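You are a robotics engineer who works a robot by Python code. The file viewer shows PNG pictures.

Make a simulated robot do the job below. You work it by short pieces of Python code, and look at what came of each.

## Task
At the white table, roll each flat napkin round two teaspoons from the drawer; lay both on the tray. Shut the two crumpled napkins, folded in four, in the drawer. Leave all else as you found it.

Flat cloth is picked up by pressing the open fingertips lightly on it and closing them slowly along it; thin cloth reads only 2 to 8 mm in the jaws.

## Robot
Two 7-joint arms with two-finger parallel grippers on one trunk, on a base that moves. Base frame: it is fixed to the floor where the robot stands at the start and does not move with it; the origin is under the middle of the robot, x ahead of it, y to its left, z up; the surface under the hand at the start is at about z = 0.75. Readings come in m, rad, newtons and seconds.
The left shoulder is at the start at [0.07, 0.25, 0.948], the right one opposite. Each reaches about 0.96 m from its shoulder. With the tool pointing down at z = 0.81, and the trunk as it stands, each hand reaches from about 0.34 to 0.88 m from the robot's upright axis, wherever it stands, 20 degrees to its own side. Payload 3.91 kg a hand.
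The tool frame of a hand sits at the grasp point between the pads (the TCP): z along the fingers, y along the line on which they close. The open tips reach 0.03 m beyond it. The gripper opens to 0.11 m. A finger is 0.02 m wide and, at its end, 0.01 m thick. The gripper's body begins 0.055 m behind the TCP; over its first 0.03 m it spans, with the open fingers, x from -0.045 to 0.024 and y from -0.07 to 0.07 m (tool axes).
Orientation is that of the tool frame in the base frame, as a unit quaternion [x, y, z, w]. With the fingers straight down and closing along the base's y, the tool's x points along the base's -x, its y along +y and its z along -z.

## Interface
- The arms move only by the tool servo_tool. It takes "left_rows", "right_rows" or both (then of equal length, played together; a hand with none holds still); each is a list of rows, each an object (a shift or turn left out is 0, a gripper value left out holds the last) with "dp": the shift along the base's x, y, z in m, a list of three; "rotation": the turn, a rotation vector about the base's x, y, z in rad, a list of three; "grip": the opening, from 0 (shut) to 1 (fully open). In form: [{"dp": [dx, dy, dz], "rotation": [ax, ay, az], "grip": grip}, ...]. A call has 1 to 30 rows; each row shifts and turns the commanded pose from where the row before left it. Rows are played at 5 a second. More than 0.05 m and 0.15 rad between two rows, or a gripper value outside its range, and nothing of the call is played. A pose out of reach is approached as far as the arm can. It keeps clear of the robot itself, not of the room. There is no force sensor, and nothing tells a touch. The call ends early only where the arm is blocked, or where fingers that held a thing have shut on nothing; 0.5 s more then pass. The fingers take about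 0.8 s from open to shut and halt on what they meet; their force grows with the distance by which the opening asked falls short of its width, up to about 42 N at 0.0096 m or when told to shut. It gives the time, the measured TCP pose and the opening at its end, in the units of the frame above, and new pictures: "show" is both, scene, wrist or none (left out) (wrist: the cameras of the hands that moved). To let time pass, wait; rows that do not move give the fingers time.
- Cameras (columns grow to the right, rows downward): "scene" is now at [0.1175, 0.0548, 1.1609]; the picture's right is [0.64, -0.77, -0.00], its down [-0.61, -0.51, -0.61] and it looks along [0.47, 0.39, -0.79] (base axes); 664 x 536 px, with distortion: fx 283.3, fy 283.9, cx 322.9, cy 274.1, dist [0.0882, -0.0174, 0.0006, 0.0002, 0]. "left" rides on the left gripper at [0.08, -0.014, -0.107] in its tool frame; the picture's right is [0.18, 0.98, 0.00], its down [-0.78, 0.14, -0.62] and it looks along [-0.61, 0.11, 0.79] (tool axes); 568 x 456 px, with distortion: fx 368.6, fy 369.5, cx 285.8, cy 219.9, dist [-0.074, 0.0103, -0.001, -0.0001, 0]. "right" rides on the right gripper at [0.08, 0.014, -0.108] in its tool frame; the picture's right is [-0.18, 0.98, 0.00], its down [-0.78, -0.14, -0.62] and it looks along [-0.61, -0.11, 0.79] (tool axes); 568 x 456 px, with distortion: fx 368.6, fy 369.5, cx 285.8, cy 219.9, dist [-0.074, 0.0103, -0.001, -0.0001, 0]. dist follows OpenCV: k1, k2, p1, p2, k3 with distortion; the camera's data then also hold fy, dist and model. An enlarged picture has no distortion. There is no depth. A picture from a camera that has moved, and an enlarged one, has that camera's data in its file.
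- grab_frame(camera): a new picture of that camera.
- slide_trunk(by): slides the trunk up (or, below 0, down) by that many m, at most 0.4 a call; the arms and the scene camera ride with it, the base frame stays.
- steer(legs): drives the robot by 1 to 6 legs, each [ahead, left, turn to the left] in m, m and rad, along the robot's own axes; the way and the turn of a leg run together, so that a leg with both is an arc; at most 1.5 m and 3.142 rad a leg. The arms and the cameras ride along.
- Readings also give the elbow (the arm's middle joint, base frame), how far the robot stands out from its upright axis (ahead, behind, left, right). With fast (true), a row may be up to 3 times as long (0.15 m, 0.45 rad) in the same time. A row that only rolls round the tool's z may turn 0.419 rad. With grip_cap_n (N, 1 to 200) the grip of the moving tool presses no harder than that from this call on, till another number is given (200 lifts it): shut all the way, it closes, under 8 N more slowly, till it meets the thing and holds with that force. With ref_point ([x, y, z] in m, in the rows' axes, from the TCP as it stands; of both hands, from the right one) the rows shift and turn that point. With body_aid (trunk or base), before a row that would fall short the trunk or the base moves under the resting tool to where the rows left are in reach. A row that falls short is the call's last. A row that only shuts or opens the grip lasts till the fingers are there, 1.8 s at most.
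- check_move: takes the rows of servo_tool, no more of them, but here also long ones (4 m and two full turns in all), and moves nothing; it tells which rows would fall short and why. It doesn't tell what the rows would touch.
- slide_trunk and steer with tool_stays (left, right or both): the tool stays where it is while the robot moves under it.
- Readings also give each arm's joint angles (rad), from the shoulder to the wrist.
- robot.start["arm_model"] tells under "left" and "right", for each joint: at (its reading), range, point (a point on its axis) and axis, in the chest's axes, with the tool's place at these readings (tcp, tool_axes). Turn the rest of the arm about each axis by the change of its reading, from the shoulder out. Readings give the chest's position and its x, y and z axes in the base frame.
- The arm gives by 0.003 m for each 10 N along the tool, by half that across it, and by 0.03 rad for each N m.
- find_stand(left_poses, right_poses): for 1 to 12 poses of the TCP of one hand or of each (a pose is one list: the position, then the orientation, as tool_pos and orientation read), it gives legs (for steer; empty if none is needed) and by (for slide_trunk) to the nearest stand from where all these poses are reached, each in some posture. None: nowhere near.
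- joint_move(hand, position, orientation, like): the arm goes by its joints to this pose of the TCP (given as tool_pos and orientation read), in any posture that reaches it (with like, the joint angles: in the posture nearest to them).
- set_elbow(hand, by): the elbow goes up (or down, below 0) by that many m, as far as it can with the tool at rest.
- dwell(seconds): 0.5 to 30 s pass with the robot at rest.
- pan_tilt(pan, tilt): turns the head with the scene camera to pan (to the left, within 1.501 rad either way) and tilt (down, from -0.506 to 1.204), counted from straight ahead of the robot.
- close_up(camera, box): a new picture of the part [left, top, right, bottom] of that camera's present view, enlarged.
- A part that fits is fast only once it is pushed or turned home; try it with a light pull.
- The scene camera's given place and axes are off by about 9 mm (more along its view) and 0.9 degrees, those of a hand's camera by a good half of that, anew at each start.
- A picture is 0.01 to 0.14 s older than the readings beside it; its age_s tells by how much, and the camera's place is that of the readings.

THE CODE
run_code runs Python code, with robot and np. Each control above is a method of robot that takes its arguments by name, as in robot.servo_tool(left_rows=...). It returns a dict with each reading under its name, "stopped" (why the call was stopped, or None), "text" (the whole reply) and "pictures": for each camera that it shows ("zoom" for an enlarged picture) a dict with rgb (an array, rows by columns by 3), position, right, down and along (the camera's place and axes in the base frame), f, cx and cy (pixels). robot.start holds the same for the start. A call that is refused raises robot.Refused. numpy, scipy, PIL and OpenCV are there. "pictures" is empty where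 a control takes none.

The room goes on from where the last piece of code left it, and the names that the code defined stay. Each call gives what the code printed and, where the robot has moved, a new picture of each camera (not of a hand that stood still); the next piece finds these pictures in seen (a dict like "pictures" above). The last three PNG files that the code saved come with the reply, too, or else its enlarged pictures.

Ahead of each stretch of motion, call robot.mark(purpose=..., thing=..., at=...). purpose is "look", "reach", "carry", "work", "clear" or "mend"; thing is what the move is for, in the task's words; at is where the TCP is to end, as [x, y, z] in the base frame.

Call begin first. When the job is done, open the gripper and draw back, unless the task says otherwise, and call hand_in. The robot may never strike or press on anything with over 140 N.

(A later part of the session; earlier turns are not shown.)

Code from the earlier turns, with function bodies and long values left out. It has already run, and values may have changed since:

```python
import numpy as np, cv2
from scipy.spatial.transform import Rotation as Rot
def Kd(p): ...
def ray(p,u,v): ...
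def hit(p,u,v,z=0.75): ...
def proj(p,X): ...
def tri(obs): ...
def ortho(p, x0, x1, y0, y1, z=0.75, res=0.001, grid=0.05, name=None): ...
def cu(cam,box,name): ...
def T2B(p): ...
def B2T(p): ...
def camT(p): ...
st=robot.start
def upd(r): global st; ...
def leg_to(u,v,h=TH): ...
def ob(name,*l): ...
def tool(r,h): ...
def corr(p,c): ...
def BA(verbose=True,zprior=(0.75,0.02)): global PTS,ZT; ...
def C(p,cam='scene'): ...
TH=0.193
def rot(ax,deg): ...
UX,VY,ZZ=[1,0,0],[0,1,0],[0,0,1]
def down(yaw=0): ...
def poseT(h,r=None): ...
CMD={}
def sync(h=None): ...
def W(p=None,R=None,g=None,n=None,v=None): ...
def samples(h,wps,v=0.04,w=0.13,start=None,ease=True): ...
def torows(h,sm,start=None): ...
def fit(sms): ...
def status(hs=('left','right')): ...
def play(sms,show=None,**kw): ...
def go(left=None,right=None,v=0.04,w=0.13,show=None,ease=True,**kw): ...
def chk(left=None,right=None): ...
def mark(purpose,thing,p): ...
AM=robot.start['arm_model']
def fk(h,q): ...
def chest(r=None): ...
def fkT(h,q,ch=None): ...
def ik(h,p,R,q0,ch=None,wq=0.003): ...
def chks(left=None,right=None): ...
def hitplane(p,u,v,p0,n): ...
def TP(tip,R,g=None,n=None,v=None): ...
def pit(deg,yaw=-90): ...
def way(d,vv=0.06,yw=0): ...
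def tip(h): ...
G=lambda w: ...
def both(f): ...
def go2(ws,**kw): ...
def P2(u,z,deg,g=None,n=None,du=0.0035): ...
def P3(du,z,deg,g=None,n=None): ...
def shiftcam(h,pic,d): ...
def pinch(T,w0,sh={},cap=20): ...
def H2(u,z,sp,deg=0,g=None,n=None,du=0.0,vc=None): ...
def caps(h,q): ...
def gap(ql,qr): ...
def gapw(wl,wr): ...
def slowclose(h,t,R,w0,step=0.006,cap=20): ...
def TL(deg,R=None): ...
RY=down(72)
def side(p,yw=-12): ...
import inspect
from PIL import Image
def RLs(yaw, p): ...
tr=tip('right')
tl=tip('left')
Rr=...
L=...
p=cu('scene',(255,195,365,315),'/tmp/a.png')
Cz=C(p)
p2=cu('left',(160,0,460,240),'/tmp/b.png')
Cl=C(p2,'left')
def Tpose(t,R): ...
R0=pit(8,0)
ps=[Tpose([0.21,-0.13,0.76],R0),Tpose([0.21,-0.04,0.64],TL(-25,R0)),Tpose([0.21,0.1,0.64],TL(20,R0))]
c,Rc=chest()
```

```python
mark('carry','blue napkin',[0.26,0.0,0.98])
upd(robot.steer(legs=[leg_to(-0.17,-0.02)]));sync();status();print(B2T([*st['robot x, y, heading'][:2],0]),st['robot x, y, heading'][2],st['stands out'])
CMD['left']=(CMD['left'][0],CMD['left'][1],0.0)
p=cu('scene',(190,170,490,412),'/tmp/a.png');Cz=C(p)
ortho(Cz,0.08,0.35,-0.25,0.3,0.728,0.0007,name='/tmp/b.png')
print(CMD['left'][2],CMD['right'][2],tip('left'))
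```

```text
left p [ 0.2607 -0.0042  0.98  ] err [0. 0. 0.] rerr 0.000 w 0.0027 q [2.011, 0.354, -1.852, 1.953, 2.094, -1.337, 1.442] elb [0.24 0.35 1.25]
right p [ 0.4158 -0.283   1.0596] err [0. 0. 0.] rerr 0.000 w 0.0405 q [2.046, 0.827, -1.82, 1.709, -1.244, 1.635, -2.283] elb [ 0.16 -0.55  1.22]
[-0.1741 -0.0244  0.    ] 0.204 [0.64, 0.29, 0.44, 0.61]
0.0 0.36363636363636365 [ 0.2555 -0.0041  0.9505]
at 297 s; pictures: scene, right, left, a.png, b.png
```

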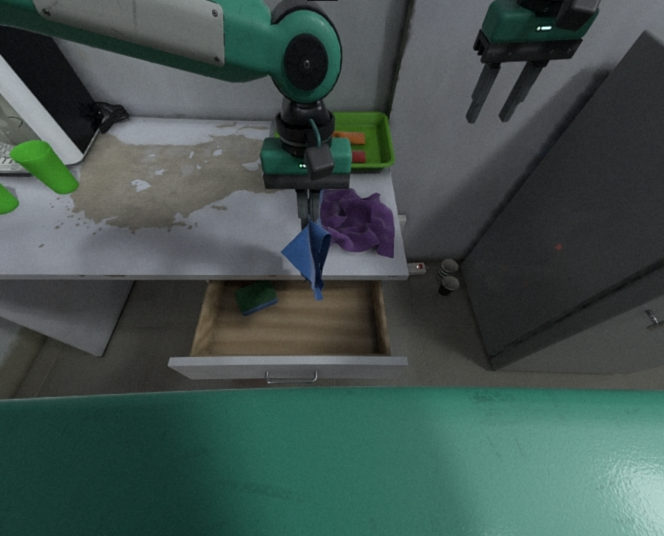

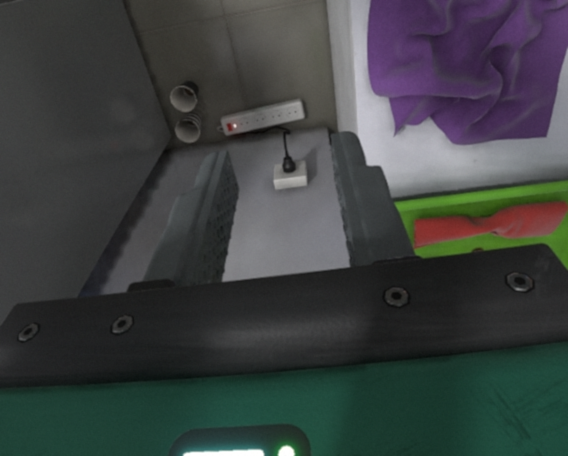

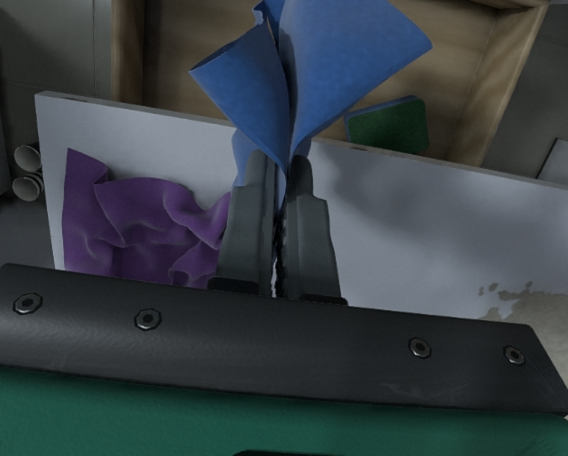

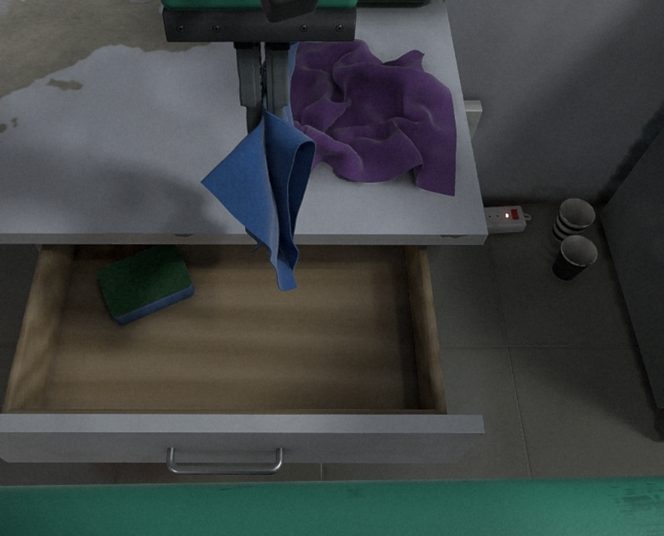

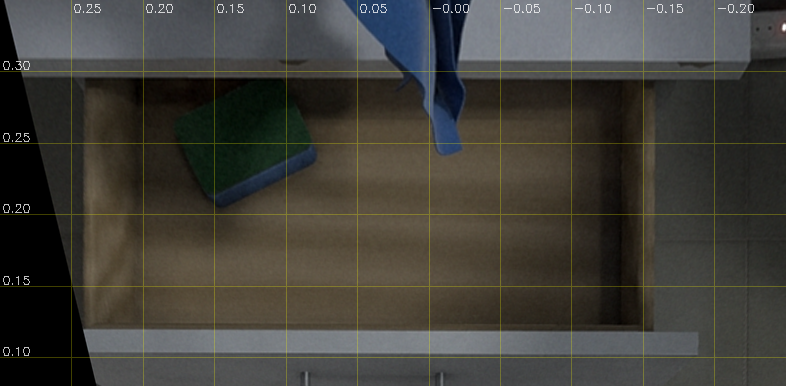

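```python
R0=pit(7,0)
L=[TP([0.222,-0.10,0.88],R0,n=4),TP([0.215,-0.135,0.775],R0,n=4),TP([0.215,-0.127,0.732],R0,n=3),TP([0.217,-0.082,0.684],TL(-10,R0),n=4),TP([0.219,-0.037,0.646],TL(-25,R0),n=5)]
print(chks(left=L))
mark('carry','blue napkin',[0.222,-0.025,0.673])
r=go(left=L)
p=cu('scene',(260,220,420,380),'/tmp/a.png')
```

```text
every row is in reach
left p [ 0.2225 -0.0234  0.673 ] err [-0.0001  0.001   0.    ] rerr 0.004 w 0.0029 q [1.492, 0.361, -2.22, 1.955, 1.311, -0.541, 1.613] elb [0.27 0.36 1.06]
at 304 s; pictures: scene, left, a.png
```

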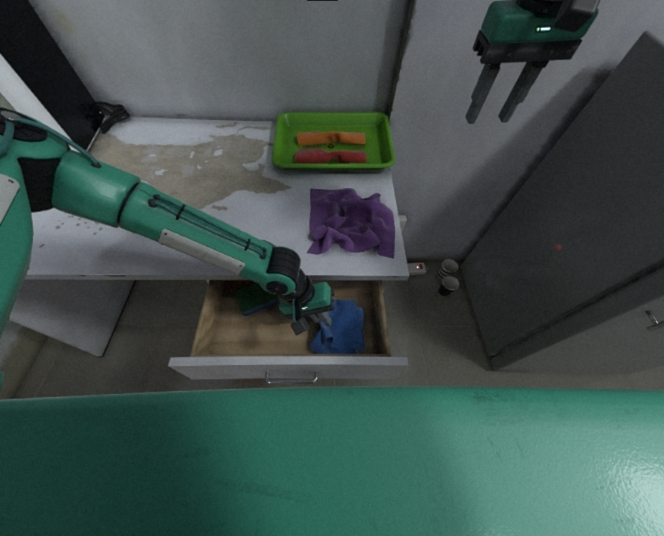

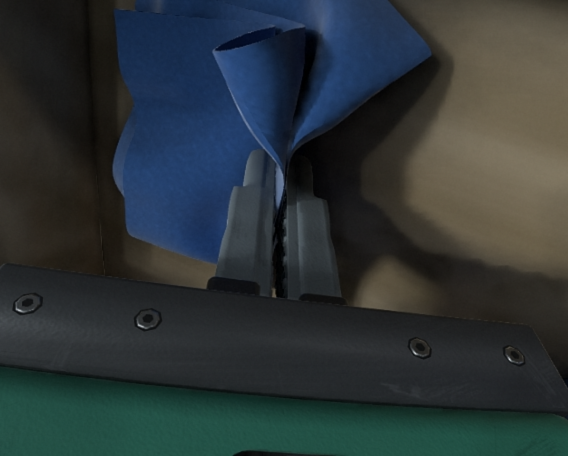

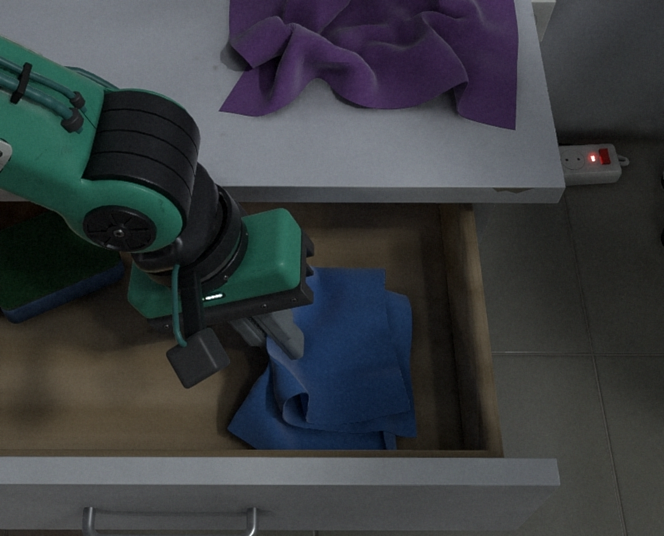

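```python
mark('clear','blue napkin',[0.222,0.03,0.68])
L=[TP([0.219,-0.030,0.646],TL(-32,R0),n=2),TP([0.219,-0.022,0.648],TL(-33,R0),G(0.025),n=2),TP([0.217,0.0,0.649],TL(-33,R0),G(0.025),n=3)]
r=go(left=L)
p=cu('scene',(260,240,420,370),'/tmp/a.png')
```

```text
left p [0.2211 0.0167 0.674 ] err [0.0005 0.0005 0.    ] rerr 0.004 w 0.025 q [1.414, 0.564, -2.169, 2.005, 1.333, -0.464, 1.393] elb [0.23 0.43 1.03]
at 305 s; pictures: scene, left, a.png
```

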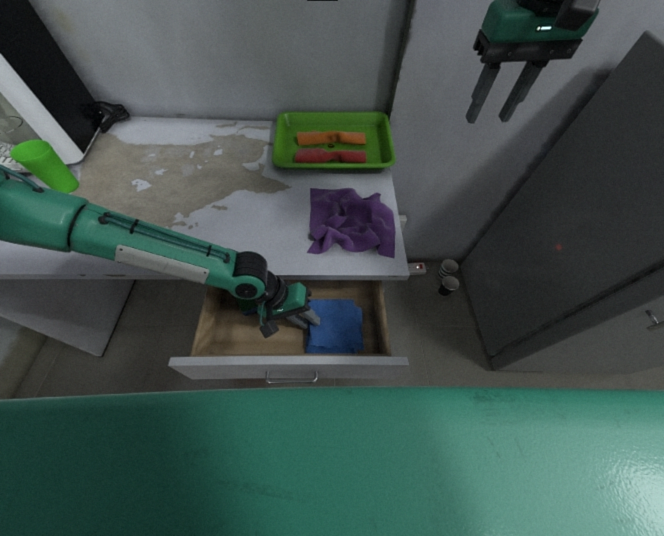

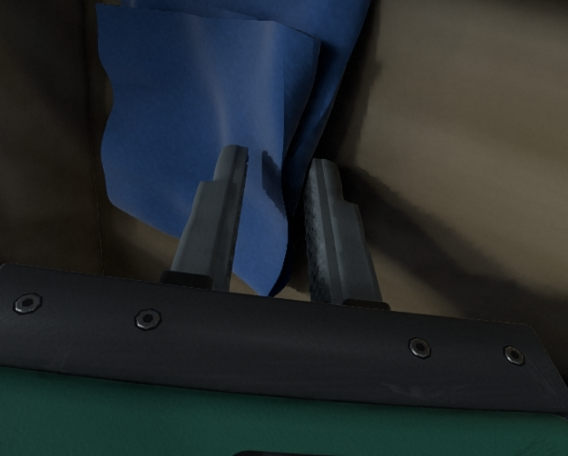

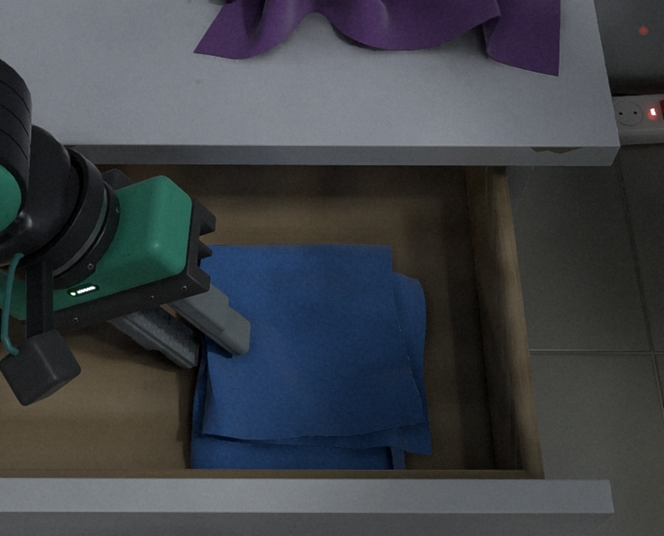

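```python
mark('clear','blue napkin',[0.215,0.0,0.84])
L=[TP([0.215,0.018,0.675],TL(-28,R0),n=2),TP([0.212,0.015,0.75],TL(-12,pit(4,0)),G(0.035),n=3),TP([0.215,0.0,0.81],down(0),G(0.04),n=3)]
r=go(left=L,show='wrist')
Cl=C(r['pictures']['left'],'left')
ortho(Cl,0.10,0.33,-0.18,0.1,0.632,0.0004,name='/tmp/b.png')
p=cu('scene',(280,170,420,283),'/tmp/a.png');Cz=C(p)
```

```text
left p [0.2145 0.0004 0.8406] err [-0.0005  0.0004  0.0006] rerr 0.004 w 0.0382 q [1.854, 0.279, -2.037, 2.169, 1.581, -1.103, 1.812] elb [0.27 0.33 1.2 ]
at 308 s; pictures: scene, left, b.png, a.png
```

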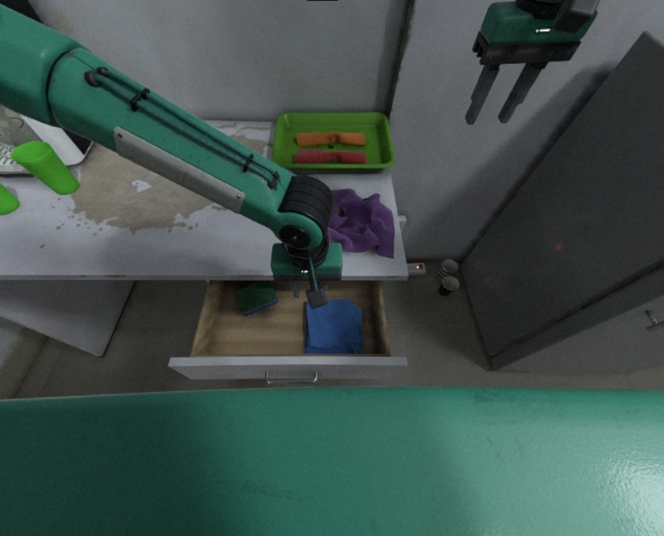

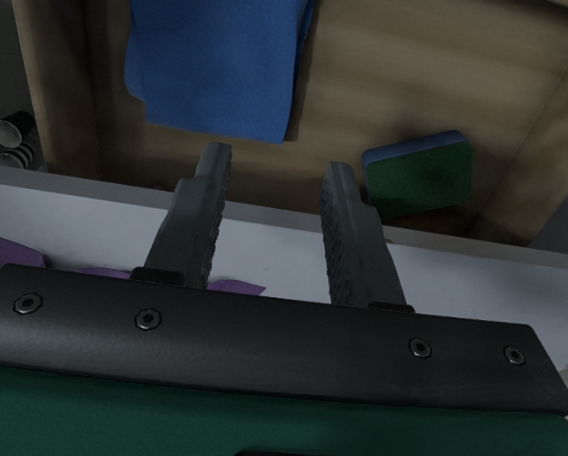

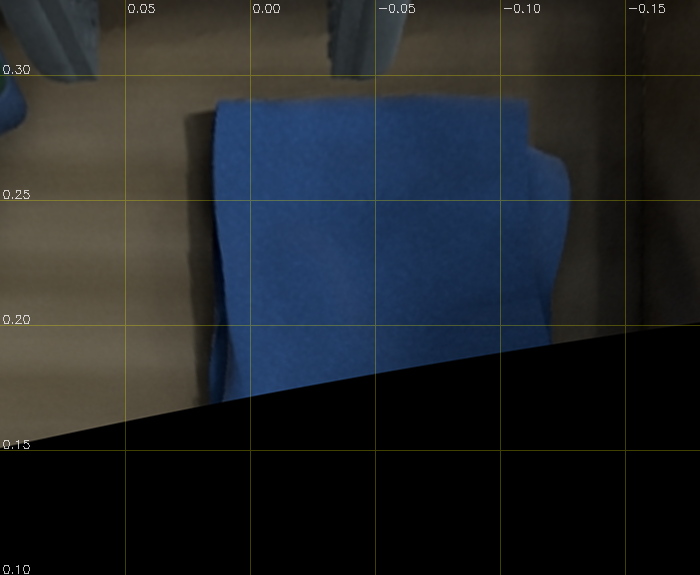

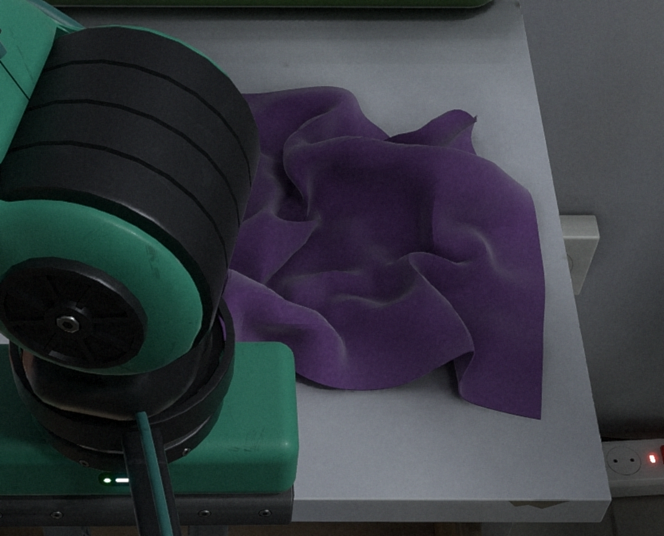

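```python
print(hit(Cz,541,418,0.752))
D0=down(0)
L=[TP([0.30,0.005,0.83],D0,n=3),TP([0.365,0.003,0.815],D0,G(0.034),n=4)]
Rr=[TP([0.38,-0.22,0.91],D0,n=4),TP([0.352,-0.165,0.815],D0,G(0.034),n=4)]
print(chks(left=L,right=Rr))
mark('reach','purple napkin',[0.365,0.003,0.845])
r=go(left=L,right=Rr,show='both')
Cl=C(r['pictures']['left'],'left');Cr=C(r['pictures']['right'],'right')
ortho(Cl,0.30,0.45,-0.1,0.08,0.752,0.0003,grid=0.02,name='/tmp/a.png')
ortho(Cr,0.29,0.44,-0.24,-0.06,0.752,0.0003,grid=0.02,name='/tmp/b.png')
p=cu('scene',(280,170,420,370),'/tmp/c.png');Cz=C(p)
```

```text
[ 0.34   -0.1889  0.752 ]
every row is in reach
left p [0.3648 0.0038 0.8451] err [-0.0002  0.0008  0.0001] rerr 0.003 w 0.034 q [1.815, 0.297, -2.023, 1.759, 1.742, -1.161, 1.361] elb [0.27 0.33 1.18]
right p [ 0.3521 -0.1645  0.845 ] err [0.0001 0.0005 0.    ] rerr 0.005 w 0.0345 q [1.749, 0.658, -1.951, 1.953, -1.543, 1.269, -1.861] elb [ 0.23 -0.5   1.15]
at 310 s; pictures: scene, right, left, a.png, b.png, c.png
```

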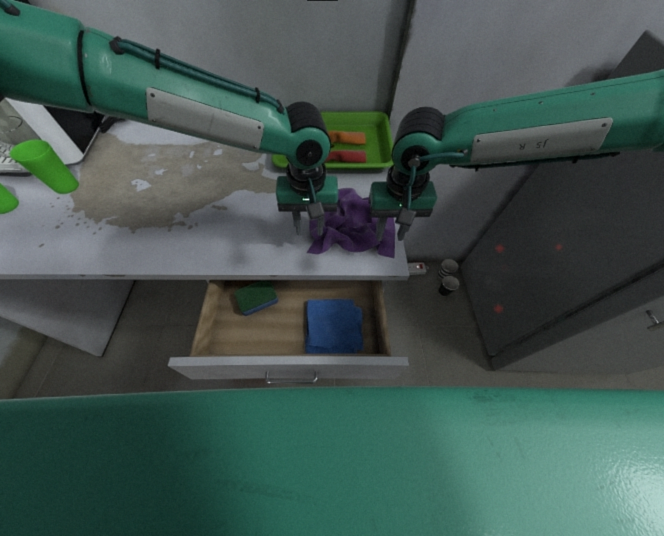

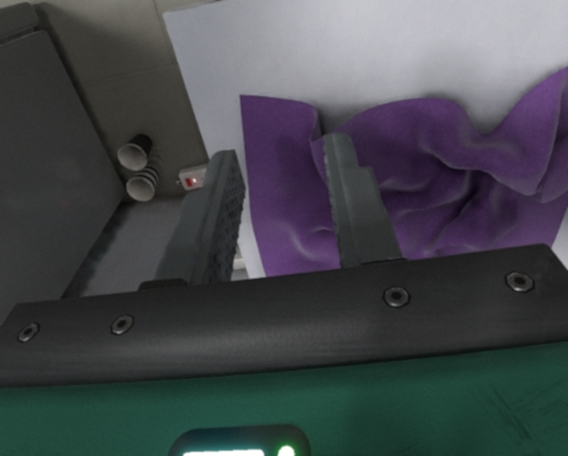

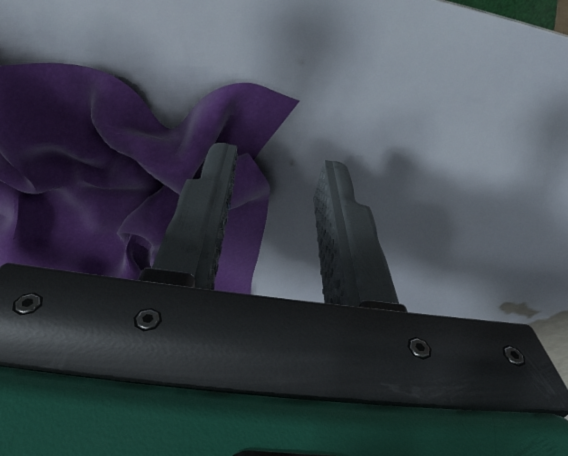

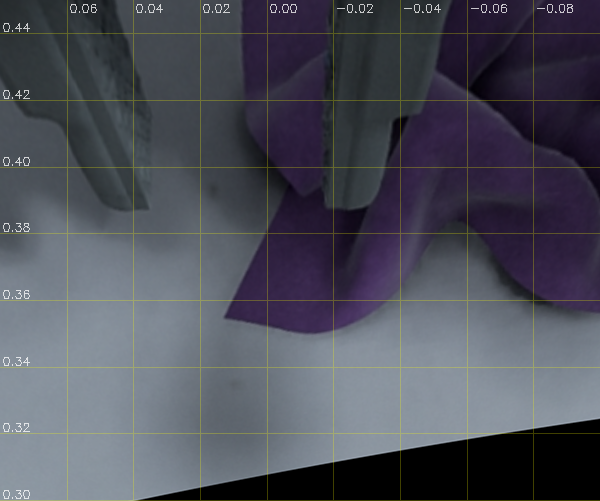

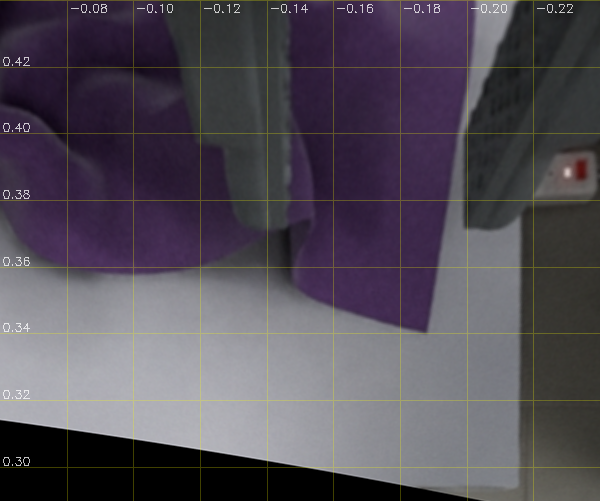

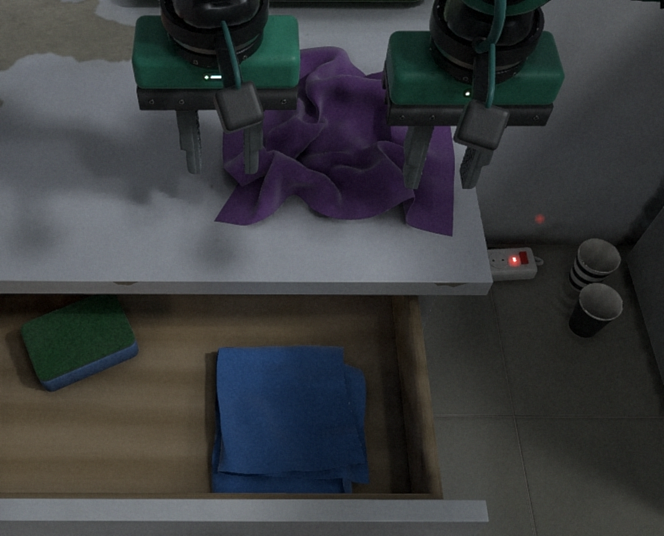

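```python
pl=cu('left',(70,40,330,250),'/tmp/a.png');Clz=C(pl,'left')
pr=cu('right',(220,60,480,270),'/tmp/b.png');Crz=C(pr,'right')
ps=cu('scene',(300,205,405,270),'/tmp/c.png');Cz=C(ps)
for n in 'abc':
    im=np.array(Image.open(f'/tmp/{n}.png')).astype(float)/255
    Image.fromarray((np.clip(im*1.5,0,1)**0.8*255).astype(np.uint8)).save(f'/tmp/{n}.png')
```

```text
at 310 s; pictures: a.png, b.png, c.png
```

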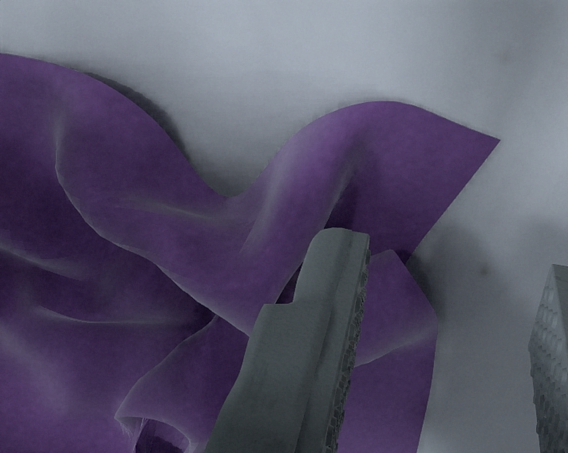

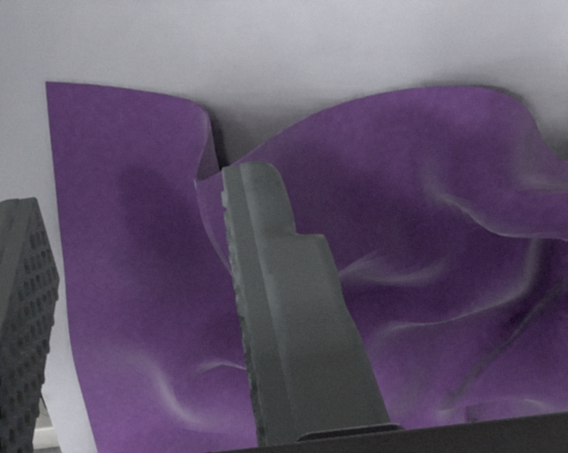

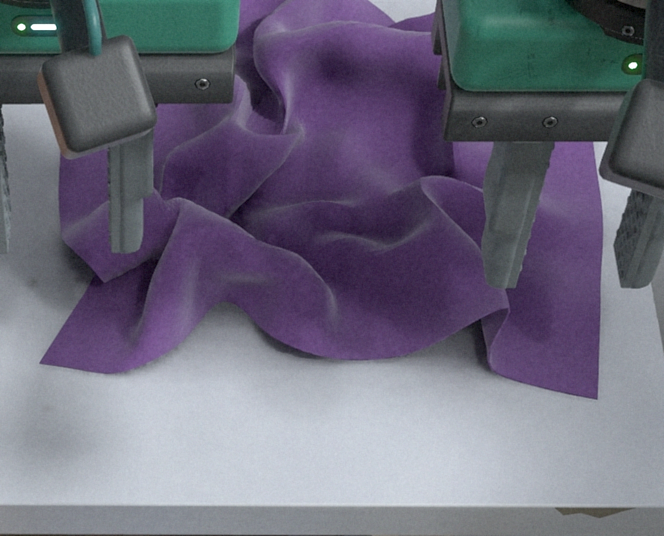

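```python
print('Lcorner',tri([(Cz,40,363),(Clz,500,140)]))
print('Lloop',tri([(Cz,104,281),(Clz,392,249)]))
print('Larch',tri([(Cz,230,302),(Clz,232,197)]))
print('Rcorner',tri([(Cz,598,398),(Crz,46,82)]))
print('Rtop',tri([(Cz,507,308),(Crz,196,180)]),tri([(Cz,482,318),(Crz,222,171)]))
# near edge traced in scene zoom, and in the wrist zooms
es=[(40,363),(80,370),(115,373),(145,366),(170,345),(190,322),(210,306),(230,302),(246,312),(262,335),(290,352),(330,358),(380,357),(420,348),(455,332),(482,318),(484,340),(490,366),(520,380),(560,391),(598,398)]
el=[(500,140),(460,126),(420,108),(385,101),(350,106),(320,120),(290,145),(262,178),(245,194),(228,197),(205,183),(180,150),(150,115),(110,87),(60,66),(0,54)]
er=[(46,82),(100,84),(160,92),(195,100),(208,115),(216,145),(222,171),(260,146),(300,122),(350,101),(400,90),(450,85),(490,88),(520,101),(540,135),(567,165)]
def dens(e,k=30):
    e=np.array(e,float);t=np.linspace(0,len(e)-1,len(e)*k);return np.stack([np.interp(t,range(len(e)),e[:,i]) for i in (0,1)],1)
P=[]
for px in es:
    cam,e=(Clz,dens(el)) if px[0]<300 else (Crz,dens(er))
    o,d=ray(Cz,*px);best=None
    for z in np.arange(0.751,0.79,0.0005):
        X=o+d*(z-o[2])/d[2];q=np.array(proj(cam,X)).ravel()[:2];dd=np.linalg.norm(e-q,axis=1).min()
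        if best is None or dd<best[0]: best=(dd,X)
    P.append(best[1]);print(px,best[1].round(4),round(best[0],1))
P=np.array(P);print(np.linalg.norm(np.diff(P,axis=0),axis=1).sum())
```

```text
Lcorner (array([0.3556, 0.0155, 0.7511]), [0.0022, 0.0022])
Lloop (array([ 0.3826, -0.0082,  0.7673]), [0.002, 0.002])
Larch (array([ 0.3824, -0.0543,  0.7545]), [0.0001, 0.0001])
Rcorner (array([ 0.3408, -0.189 ,  0.7504]), [0.001, 0.001])
Rtop (array([ 0.3607, -0.1528,  0.7792]), [0.0005, 0.0005]) (array([ 0.3651, -0.1462,  0.7675]), [0.0004, 0.0004])
(40, 363) [0.3561 0.0177 0.751 ] 17.1
(80, 370) [0.3529 0.0027 0.751 ] 3.1
(115, 373) [ 0.3504 -0.0104  0.7525] 0.6
(145, 366) [ 0.3507 -0.0216  0.7565] 0.2
(170, 345) [ 0.353  -0.0307  0.7665] 0.3
(190, 322) [ 0.3605 -0.0381  0.7705] 0.5
(210, 306) [ 0.373 -0.046  0.764] 0.3
(230, 302) [ 0.3823 -0.0541  0.7545] 0.3
(246, 312) [ 0.3802 -0.0604  0.751 ] 6.8
(262, 335) [ 0.3693 -0.0661  0.751 ] 16.1
(290, 352) [ 0.3613 -0.0763  0.751 ] 12.1
(330, 358) [ 0.3585 -0.0913  0.751 ] 2.2
(380, 357) [ 0.359  -0.1101  0.751 ] 1.4
(420, 348) [ 0.3632 -0.1256  0.751 ] 1.8
(455, 332) [ 0.3681 -0.1387  0.7545] 0.3
(482, 318) [ 0.3632 -0.146   0.7695] 0.2
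(484, 340) [ 0.3568 -0.1469  0.7645] 0.2
(490, 366) [ 0.3508 -0.1498  0.7565] 0.2
(520, 380) [ 0.3473 -0.1613  0.7525] 0.2
(560, 391) [ 0.3433 -0.1761  0.751 ] 0.7
(598, 398) [ 0.3402 -0.1898  0.751 ] 8.1
0.27282420902797283
at 310 s; pictures: none, as the robot has not moved
```

```python
mark('work','purple napkin',[0.358,0.066,0.78])
a=np.array([0.367,-0.005]);b=np.array([0.357,-0.176])
L=[TP([*a,0.775],D0,0.0,n=3),TP([*a,0.756],D0,0.0,n=2),TP([*a,0.7498],D0,0.0,n=2),TP([0.358,0.066,0.7498],D0,0.0,n=7)]
Rr=[TP([*b,0.775],D0,0.0,n=3),TP([*b,0.756],D0,0.0,n=2),TP([*b,0.7498],D0,0.0,n=2),TP([0.357,-0.170,0.7498],D0,0.0,n=7)]
r=go(left=L,right=Rr,show='both')
Cl=C(r['pictures']['left'],'left');Cr=C(r['pictures']['right'],'right')
ps=cu('scene',(270,175,410,275),'/tmp/c.png');Cz=C(ps)
```

```text
left p [0.3574 0.0667 0.781 ] err [-0.0006  0.0007  0.0012] rerr 0.010 w 0.0 q [1.752, 0.412, -2.131, 1.827, 1.611, -1.054, 1.353] elb [0.26 0.38 1.15]
right p [ 0.3572 -0.1691  0.782 ] err [0.0002 0.0009 0.0022] rerr 0.003 w 0.0 q [1.655, 0.639, -2.009, 1.897, -1.635, 1.18, -1.869] elb [ 0.23 -0.49  1.11]
at 314 s; pictures: scene, right, left, c.png
```

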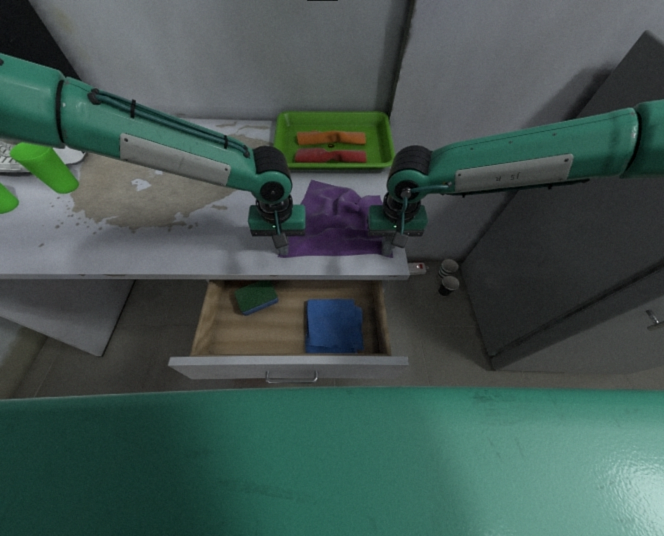

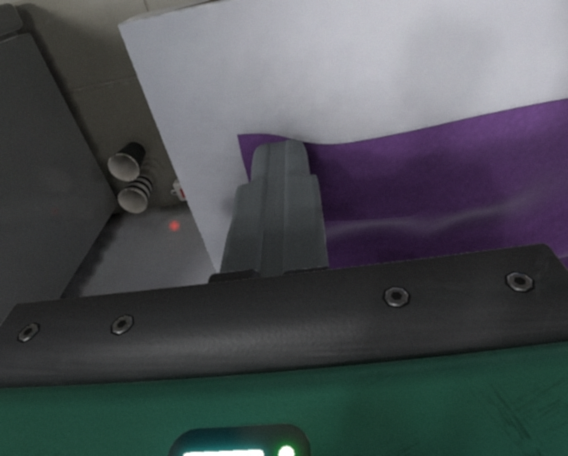

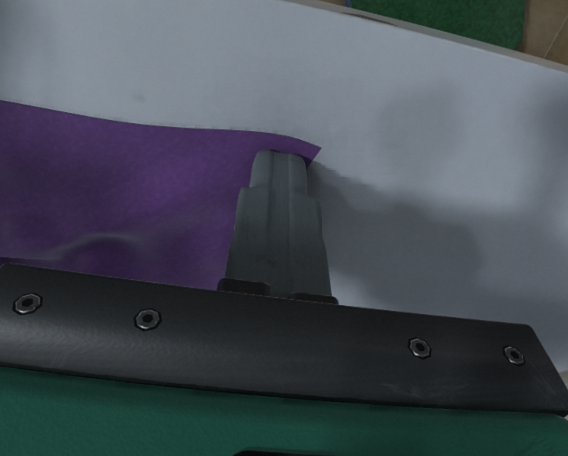

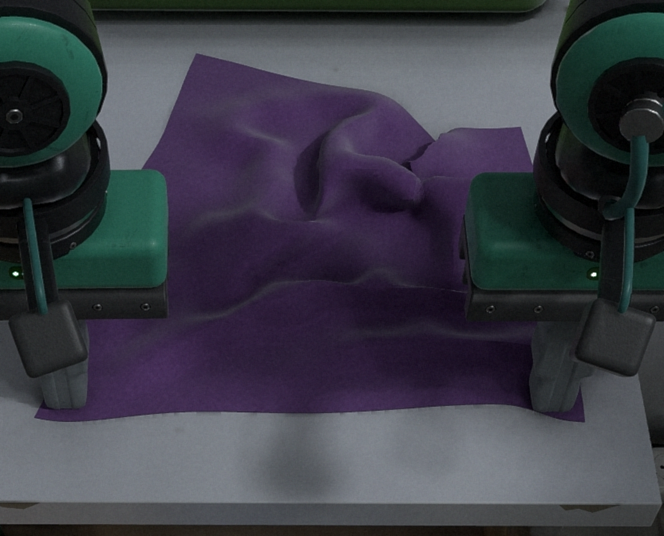

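```python
print(hit(Cl,321,147,0.752),hit(Cr,237,134,0.752))
mark('reach','purple napkin',[0.36,0.05,0.79])
L=[TP([0.358,0.066,0.757],D0,0.0,n=1),TP([0.36,0.052,0.762],D0,G(0.034),n=3)]
Rr=[TP([0.357,-0.170,0.757],D0,0.0,n=1),TP([0.36,-0.152,0.762],D0,G(0.034),n=3)]
r=go(left=L,right=Rr,show='both')
Cl=C(r['pictures']['left'],'left');Cr=C(r['pictures']['right'],'right')
ortho(Cl,0.31,0.42,-0.02,0.11,0.752,0.0002,grid=0.01,name='/tmp/a.png')
ortho(Cr,0.31,0.42,-0.21,-0.08,0.752,0.0002,grid=0.01,name='/tmp/b.png')
ps=cu('scene',(270,175,410,275),'/tmp/c.png');Cz=C(ps)
```

```text
[0.3416 0.0814 0.752 ] [ 0.3411 -0.1844  0.752 ]
left p [0.3594 0.0521 0.7916] err [-0.0006  0.0001 -0.0004] rerr 0.004 w 0.0339 q [1.759, 0.384, -2.105, 1.813, 1.635, -1.08, 1.36] elb [0.26 0.37 1.16]
right p [ 0.3604 -0.1507  0.7918] err [ 0.0004  0.0013 -0.0002] rerr 0.006 w 0.0338 q [1.663, 0.595, -1.986, 1.883, -1.611, 1.204, -1.848] elb [ 0.24 -0.48  1.12]
at 315 s; pictures: scene, right, left, a.png, b.png, c.png
```

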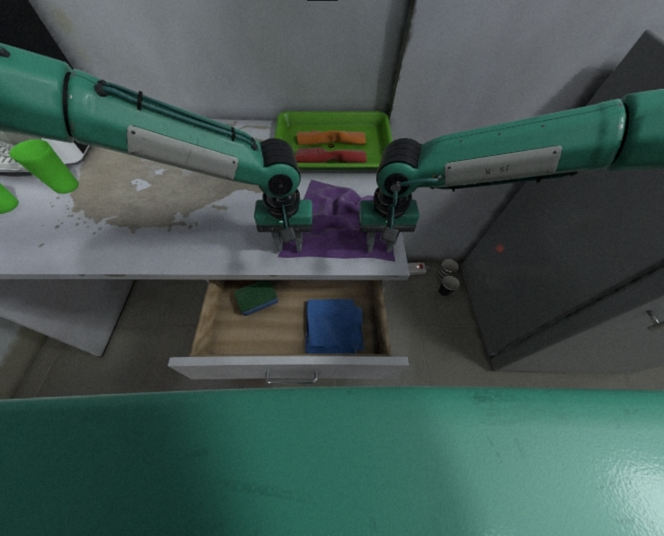

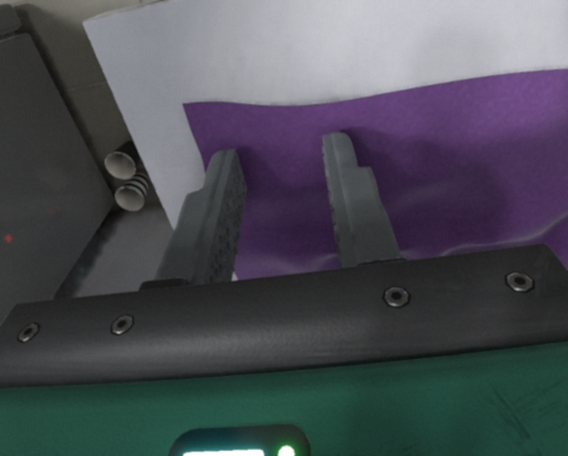

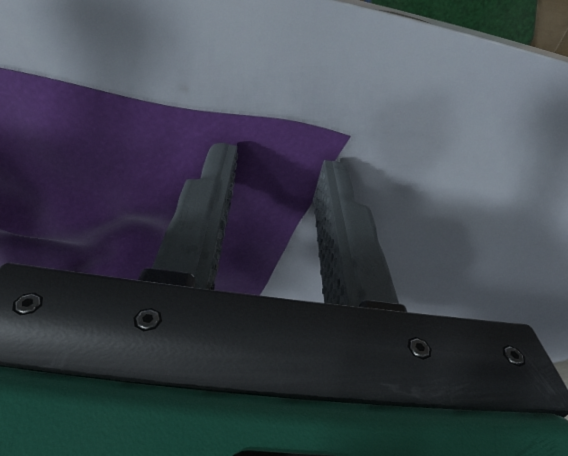

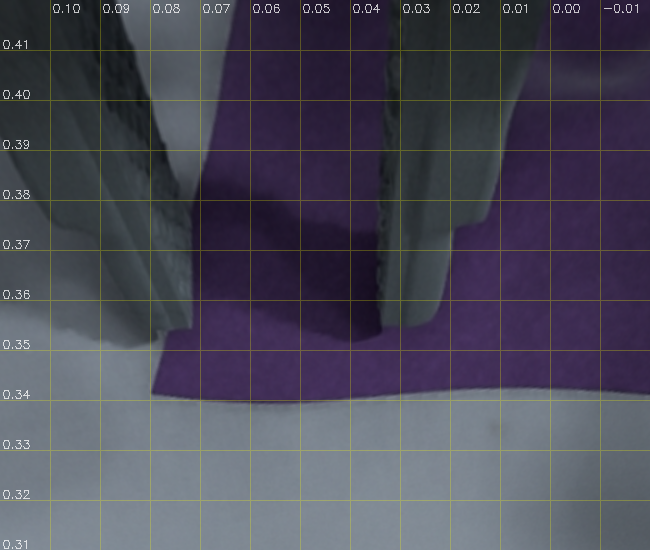

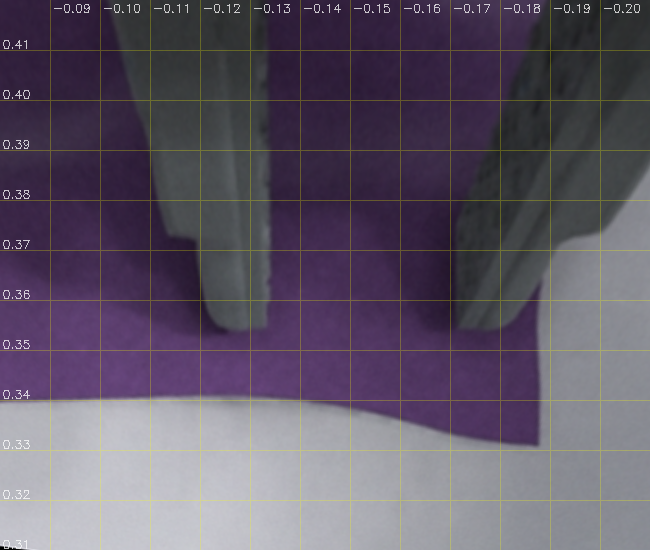

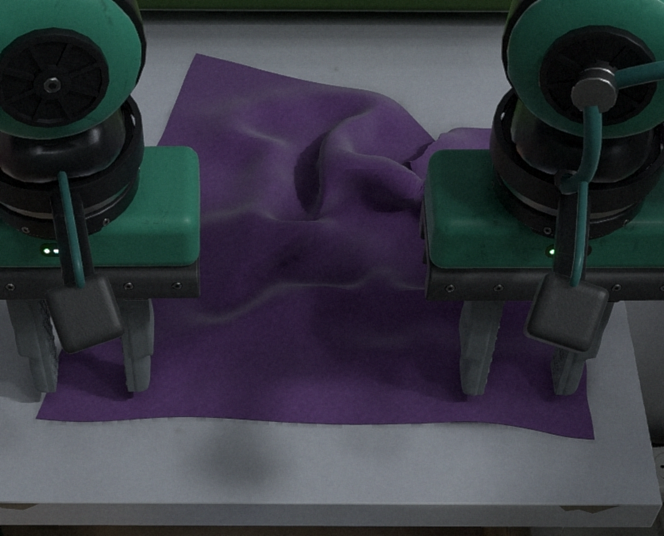

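```python
mark('reach','purple napkin',[0.354,0.031,0.78])
tl=np.array([0.354,0.044,0.7493]);tr=np.array([0.352,-0.156,0.7500])
go(left=[TP(tl+[0,0,0.005],D0,G(0.036),n=2),TP(tl,D0,G(0.036),n=2)],right=[TP(tr+[0,0,0.005],D0,G(0.036),n=2),TP(tr,D0,G(0.036),n=2)])
print(pinch({'left':(tl,D0),'right':(tr,D0)},0.036,{'left':[0,-0.013,0],'right':[0,0.013,0]}))
ps=cu('scene',(270,175,410,275),'/tmp/c.png');Cz=C(ps)
```

```text
left p [0.3536 0.0445 0.7811] err [-0.0004  0.0005  0.0018] rerr 0.006 w 0.0362 q [1.738, 0.365, -2.108, 1.812, 1.613, -1.068, 1.386] elb [0.27 0.36 1.15]
right p [ 0.3518 -0.1547  0.7817] err [-0.0002  0.0013  0.0017] rerr 0.005 w 0.0338 q [1.648, 0.611, -1.998, 1.906, -1.646, 1.185, -1.829] elb [ 0.24 -0.48  1.11]
left p [0.3545 0.0319 0.7809] err [0.0005 0.0009 0.0016] rerr 0.006 w 0.0034 q [1.731, 0.335, -2.098, 1.792, 1.616, -1.075, 1.396] elb [0.27 0.35 1.15]
right p [ 0.3518 -0.1422  0.7817] err [-0.0002  0.0008  0.0017] rerr 0.009 w 0.0015 q [1.642, 0.581, -1.991, 1.897, -1.648, 1.19, -1.805] elb [ 0.25 -0.47  1.11]
0.0015
at 318 s; pictures: scene, right, left, c.png
```

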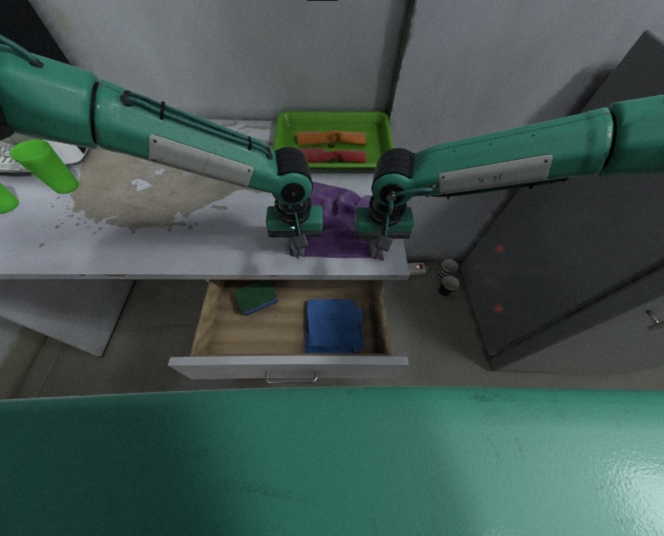

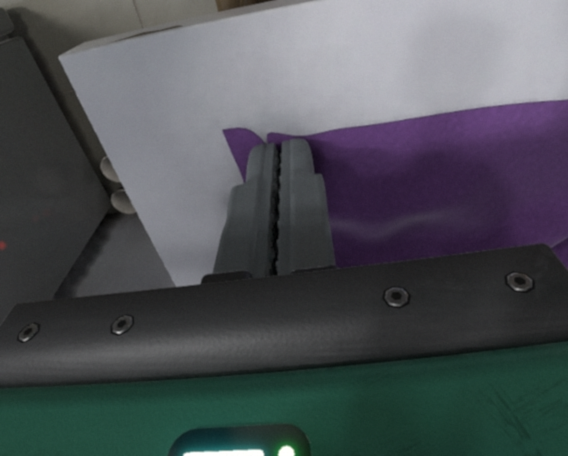

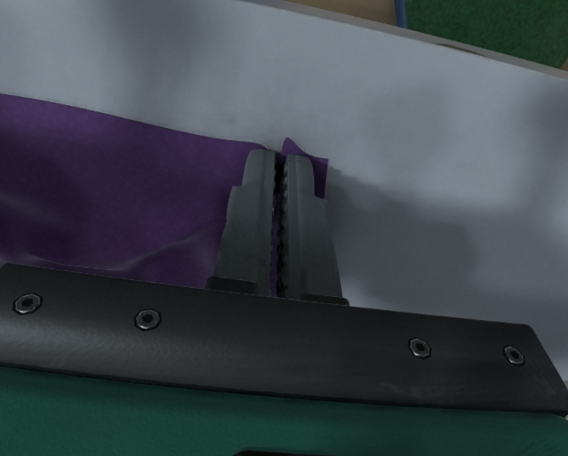

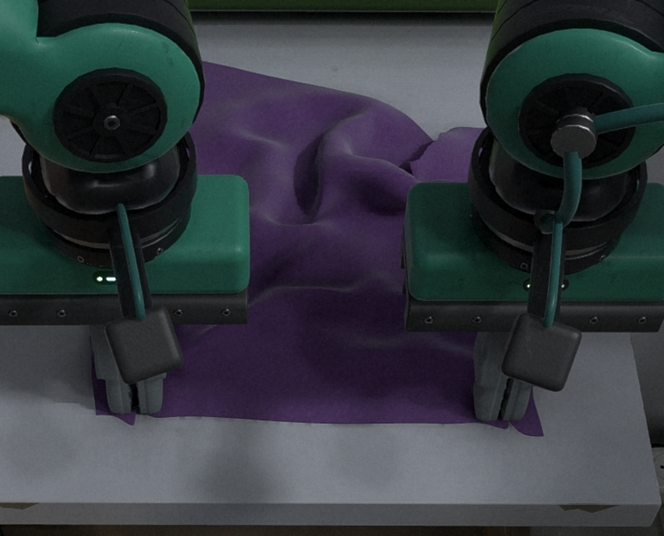

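```python
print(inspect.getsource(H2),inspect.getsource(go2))
mark('work','purple napkin',[0.37,0.05,1.07])
def two(u,z,vc,sp,R=D0,g=0.0,n=None,du=0.0): return (TP([u+du,vc+sp/2,z],R,g,n),TP([u-du,vc-sp/2,z],R,g,n))
def gotwo(ws,**k): return go(left=[w[0] for w in ws],right=[w[1] for w in ws],**k)
ws=[two(0.356,0.775,-0.054,0.174,n=2),two(0.375,0.88,-0.048,0.176,n=4),two(0.375,0.98,-0.04,0.177,n=4),two(0.36,1.04,-0.035,0.177,n=5)]
r=gotwo(ws)
ps=cu('scene',(250,100,440,290),'/tmp/c.png');Cz=C(ps)
```

```text
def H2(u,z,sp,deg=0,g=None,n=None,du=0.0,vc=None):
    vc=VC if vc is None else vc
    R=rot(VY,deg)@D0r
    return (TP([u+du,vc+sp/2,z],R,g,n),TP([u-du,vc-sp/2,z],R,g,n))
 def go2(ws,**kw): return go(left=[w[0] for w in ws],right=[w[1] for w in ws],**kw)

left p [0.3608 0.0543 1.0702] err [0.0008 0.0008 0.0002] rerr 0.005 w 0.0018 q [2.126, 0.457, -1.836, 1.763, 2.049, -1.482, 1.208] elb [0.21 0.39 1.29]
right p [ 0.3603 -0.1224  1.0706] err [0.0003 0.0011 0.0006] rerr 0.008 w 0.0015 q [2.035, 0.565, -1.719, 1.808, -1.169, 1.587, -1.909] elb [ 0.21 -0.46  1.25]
at 322 s; pictures: scene, right, left, c.png
```

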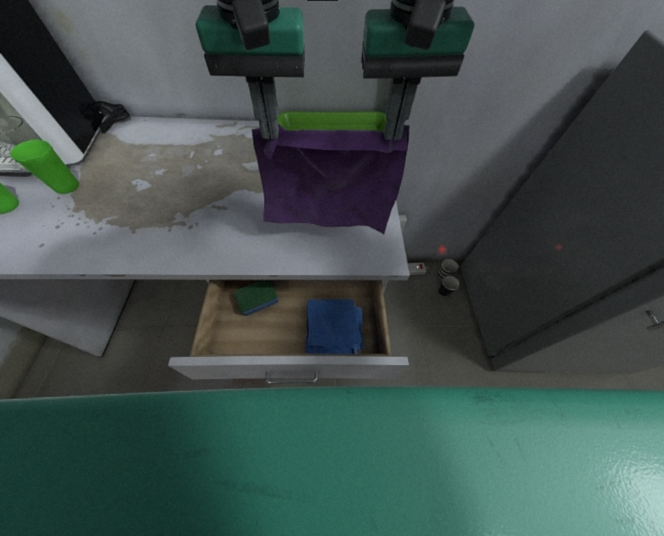

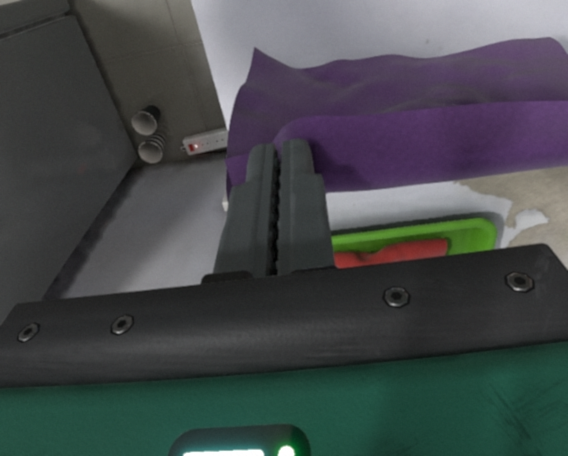

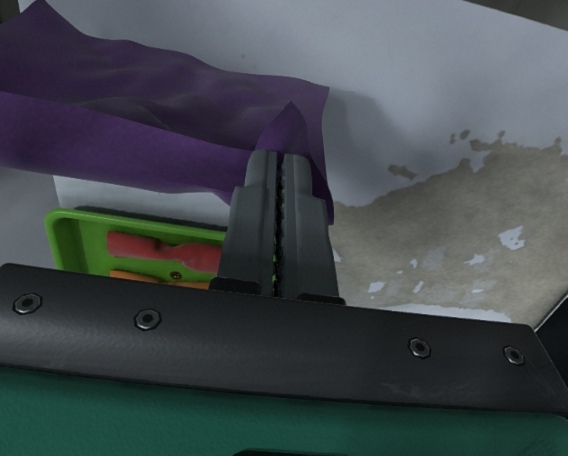

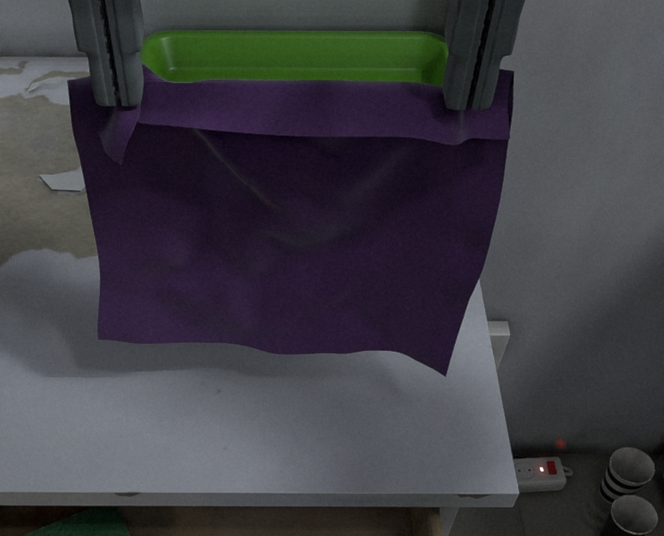

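```python
Cl=C(seen['left'],'left');Cr=C(seen['right'],'right')
print(tri([(Cz,98,339),(Cl,329,88)]),tri([(Cz,446,376),(Cr,254,48)]),tri([(Cz,446,376),(Cl,43,0)]))
print(tri([(Cz,121,163),(Cl,291,101)]))
```

```text
(array([0.3894, 0.1079, 0.8213]), [0.0029, 0.0029]) (array([ 0.3591, -0.1553,  0.814 ]), [0.0001, 0.0001]) (array([ 0.3589, -0.1565,  0.8159]), [0.0018, 0.0018])
(array([0.3379, 0.0578, 1.0165]), [0.0019, 0.0019])
at 322 s; pictures: none, as the robot has not moved
```

```python
mark('work','purple napkin',[0.455,0.05,0.88])
vc=-0.035;sp=0.178
ws=[two(0.315,1.01,vc,sp,n=5),two(0.327,0.975,vc,sp,n=4),two(0.39,0.912,vc,sp,n=6),two(0.455,0.85,vc,sp,n=7)]
print(chks(left=[w[0] for w in ws],right=[w[1] for w in ws]))
r=gotwo(ws)
ps=cu('scene',(250,150,420,287),'/tmp/c.png');Cz=C(ps)
ortho(Cz,0.29,0.55,-0.22,0.16,0.752,0.0005,name='/tmp/b.png')
```

```text
every row is in reach
left p [0.4547 0.0551 0.8803] err [-0.0003  0.0011  0.0003] rerr 0.003 w 0.0018 q [1.819, 0.356, -1.993, 1.529, 1.826, -1.253, 1.072] elb [0.26 0.36 1.18]
right p [ 0.455  -0.1232  0.8802] err [0.     0.0008 0.0002] rerr 0.005 w 0.0015 q [1.74, 0.475, -1.873, 1.578, -1.421, 1.347, -2.061] elb [ 0.26 -0.43  1.15]
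at 327 s; pictures: scene, right, left, c.png, b.png
```

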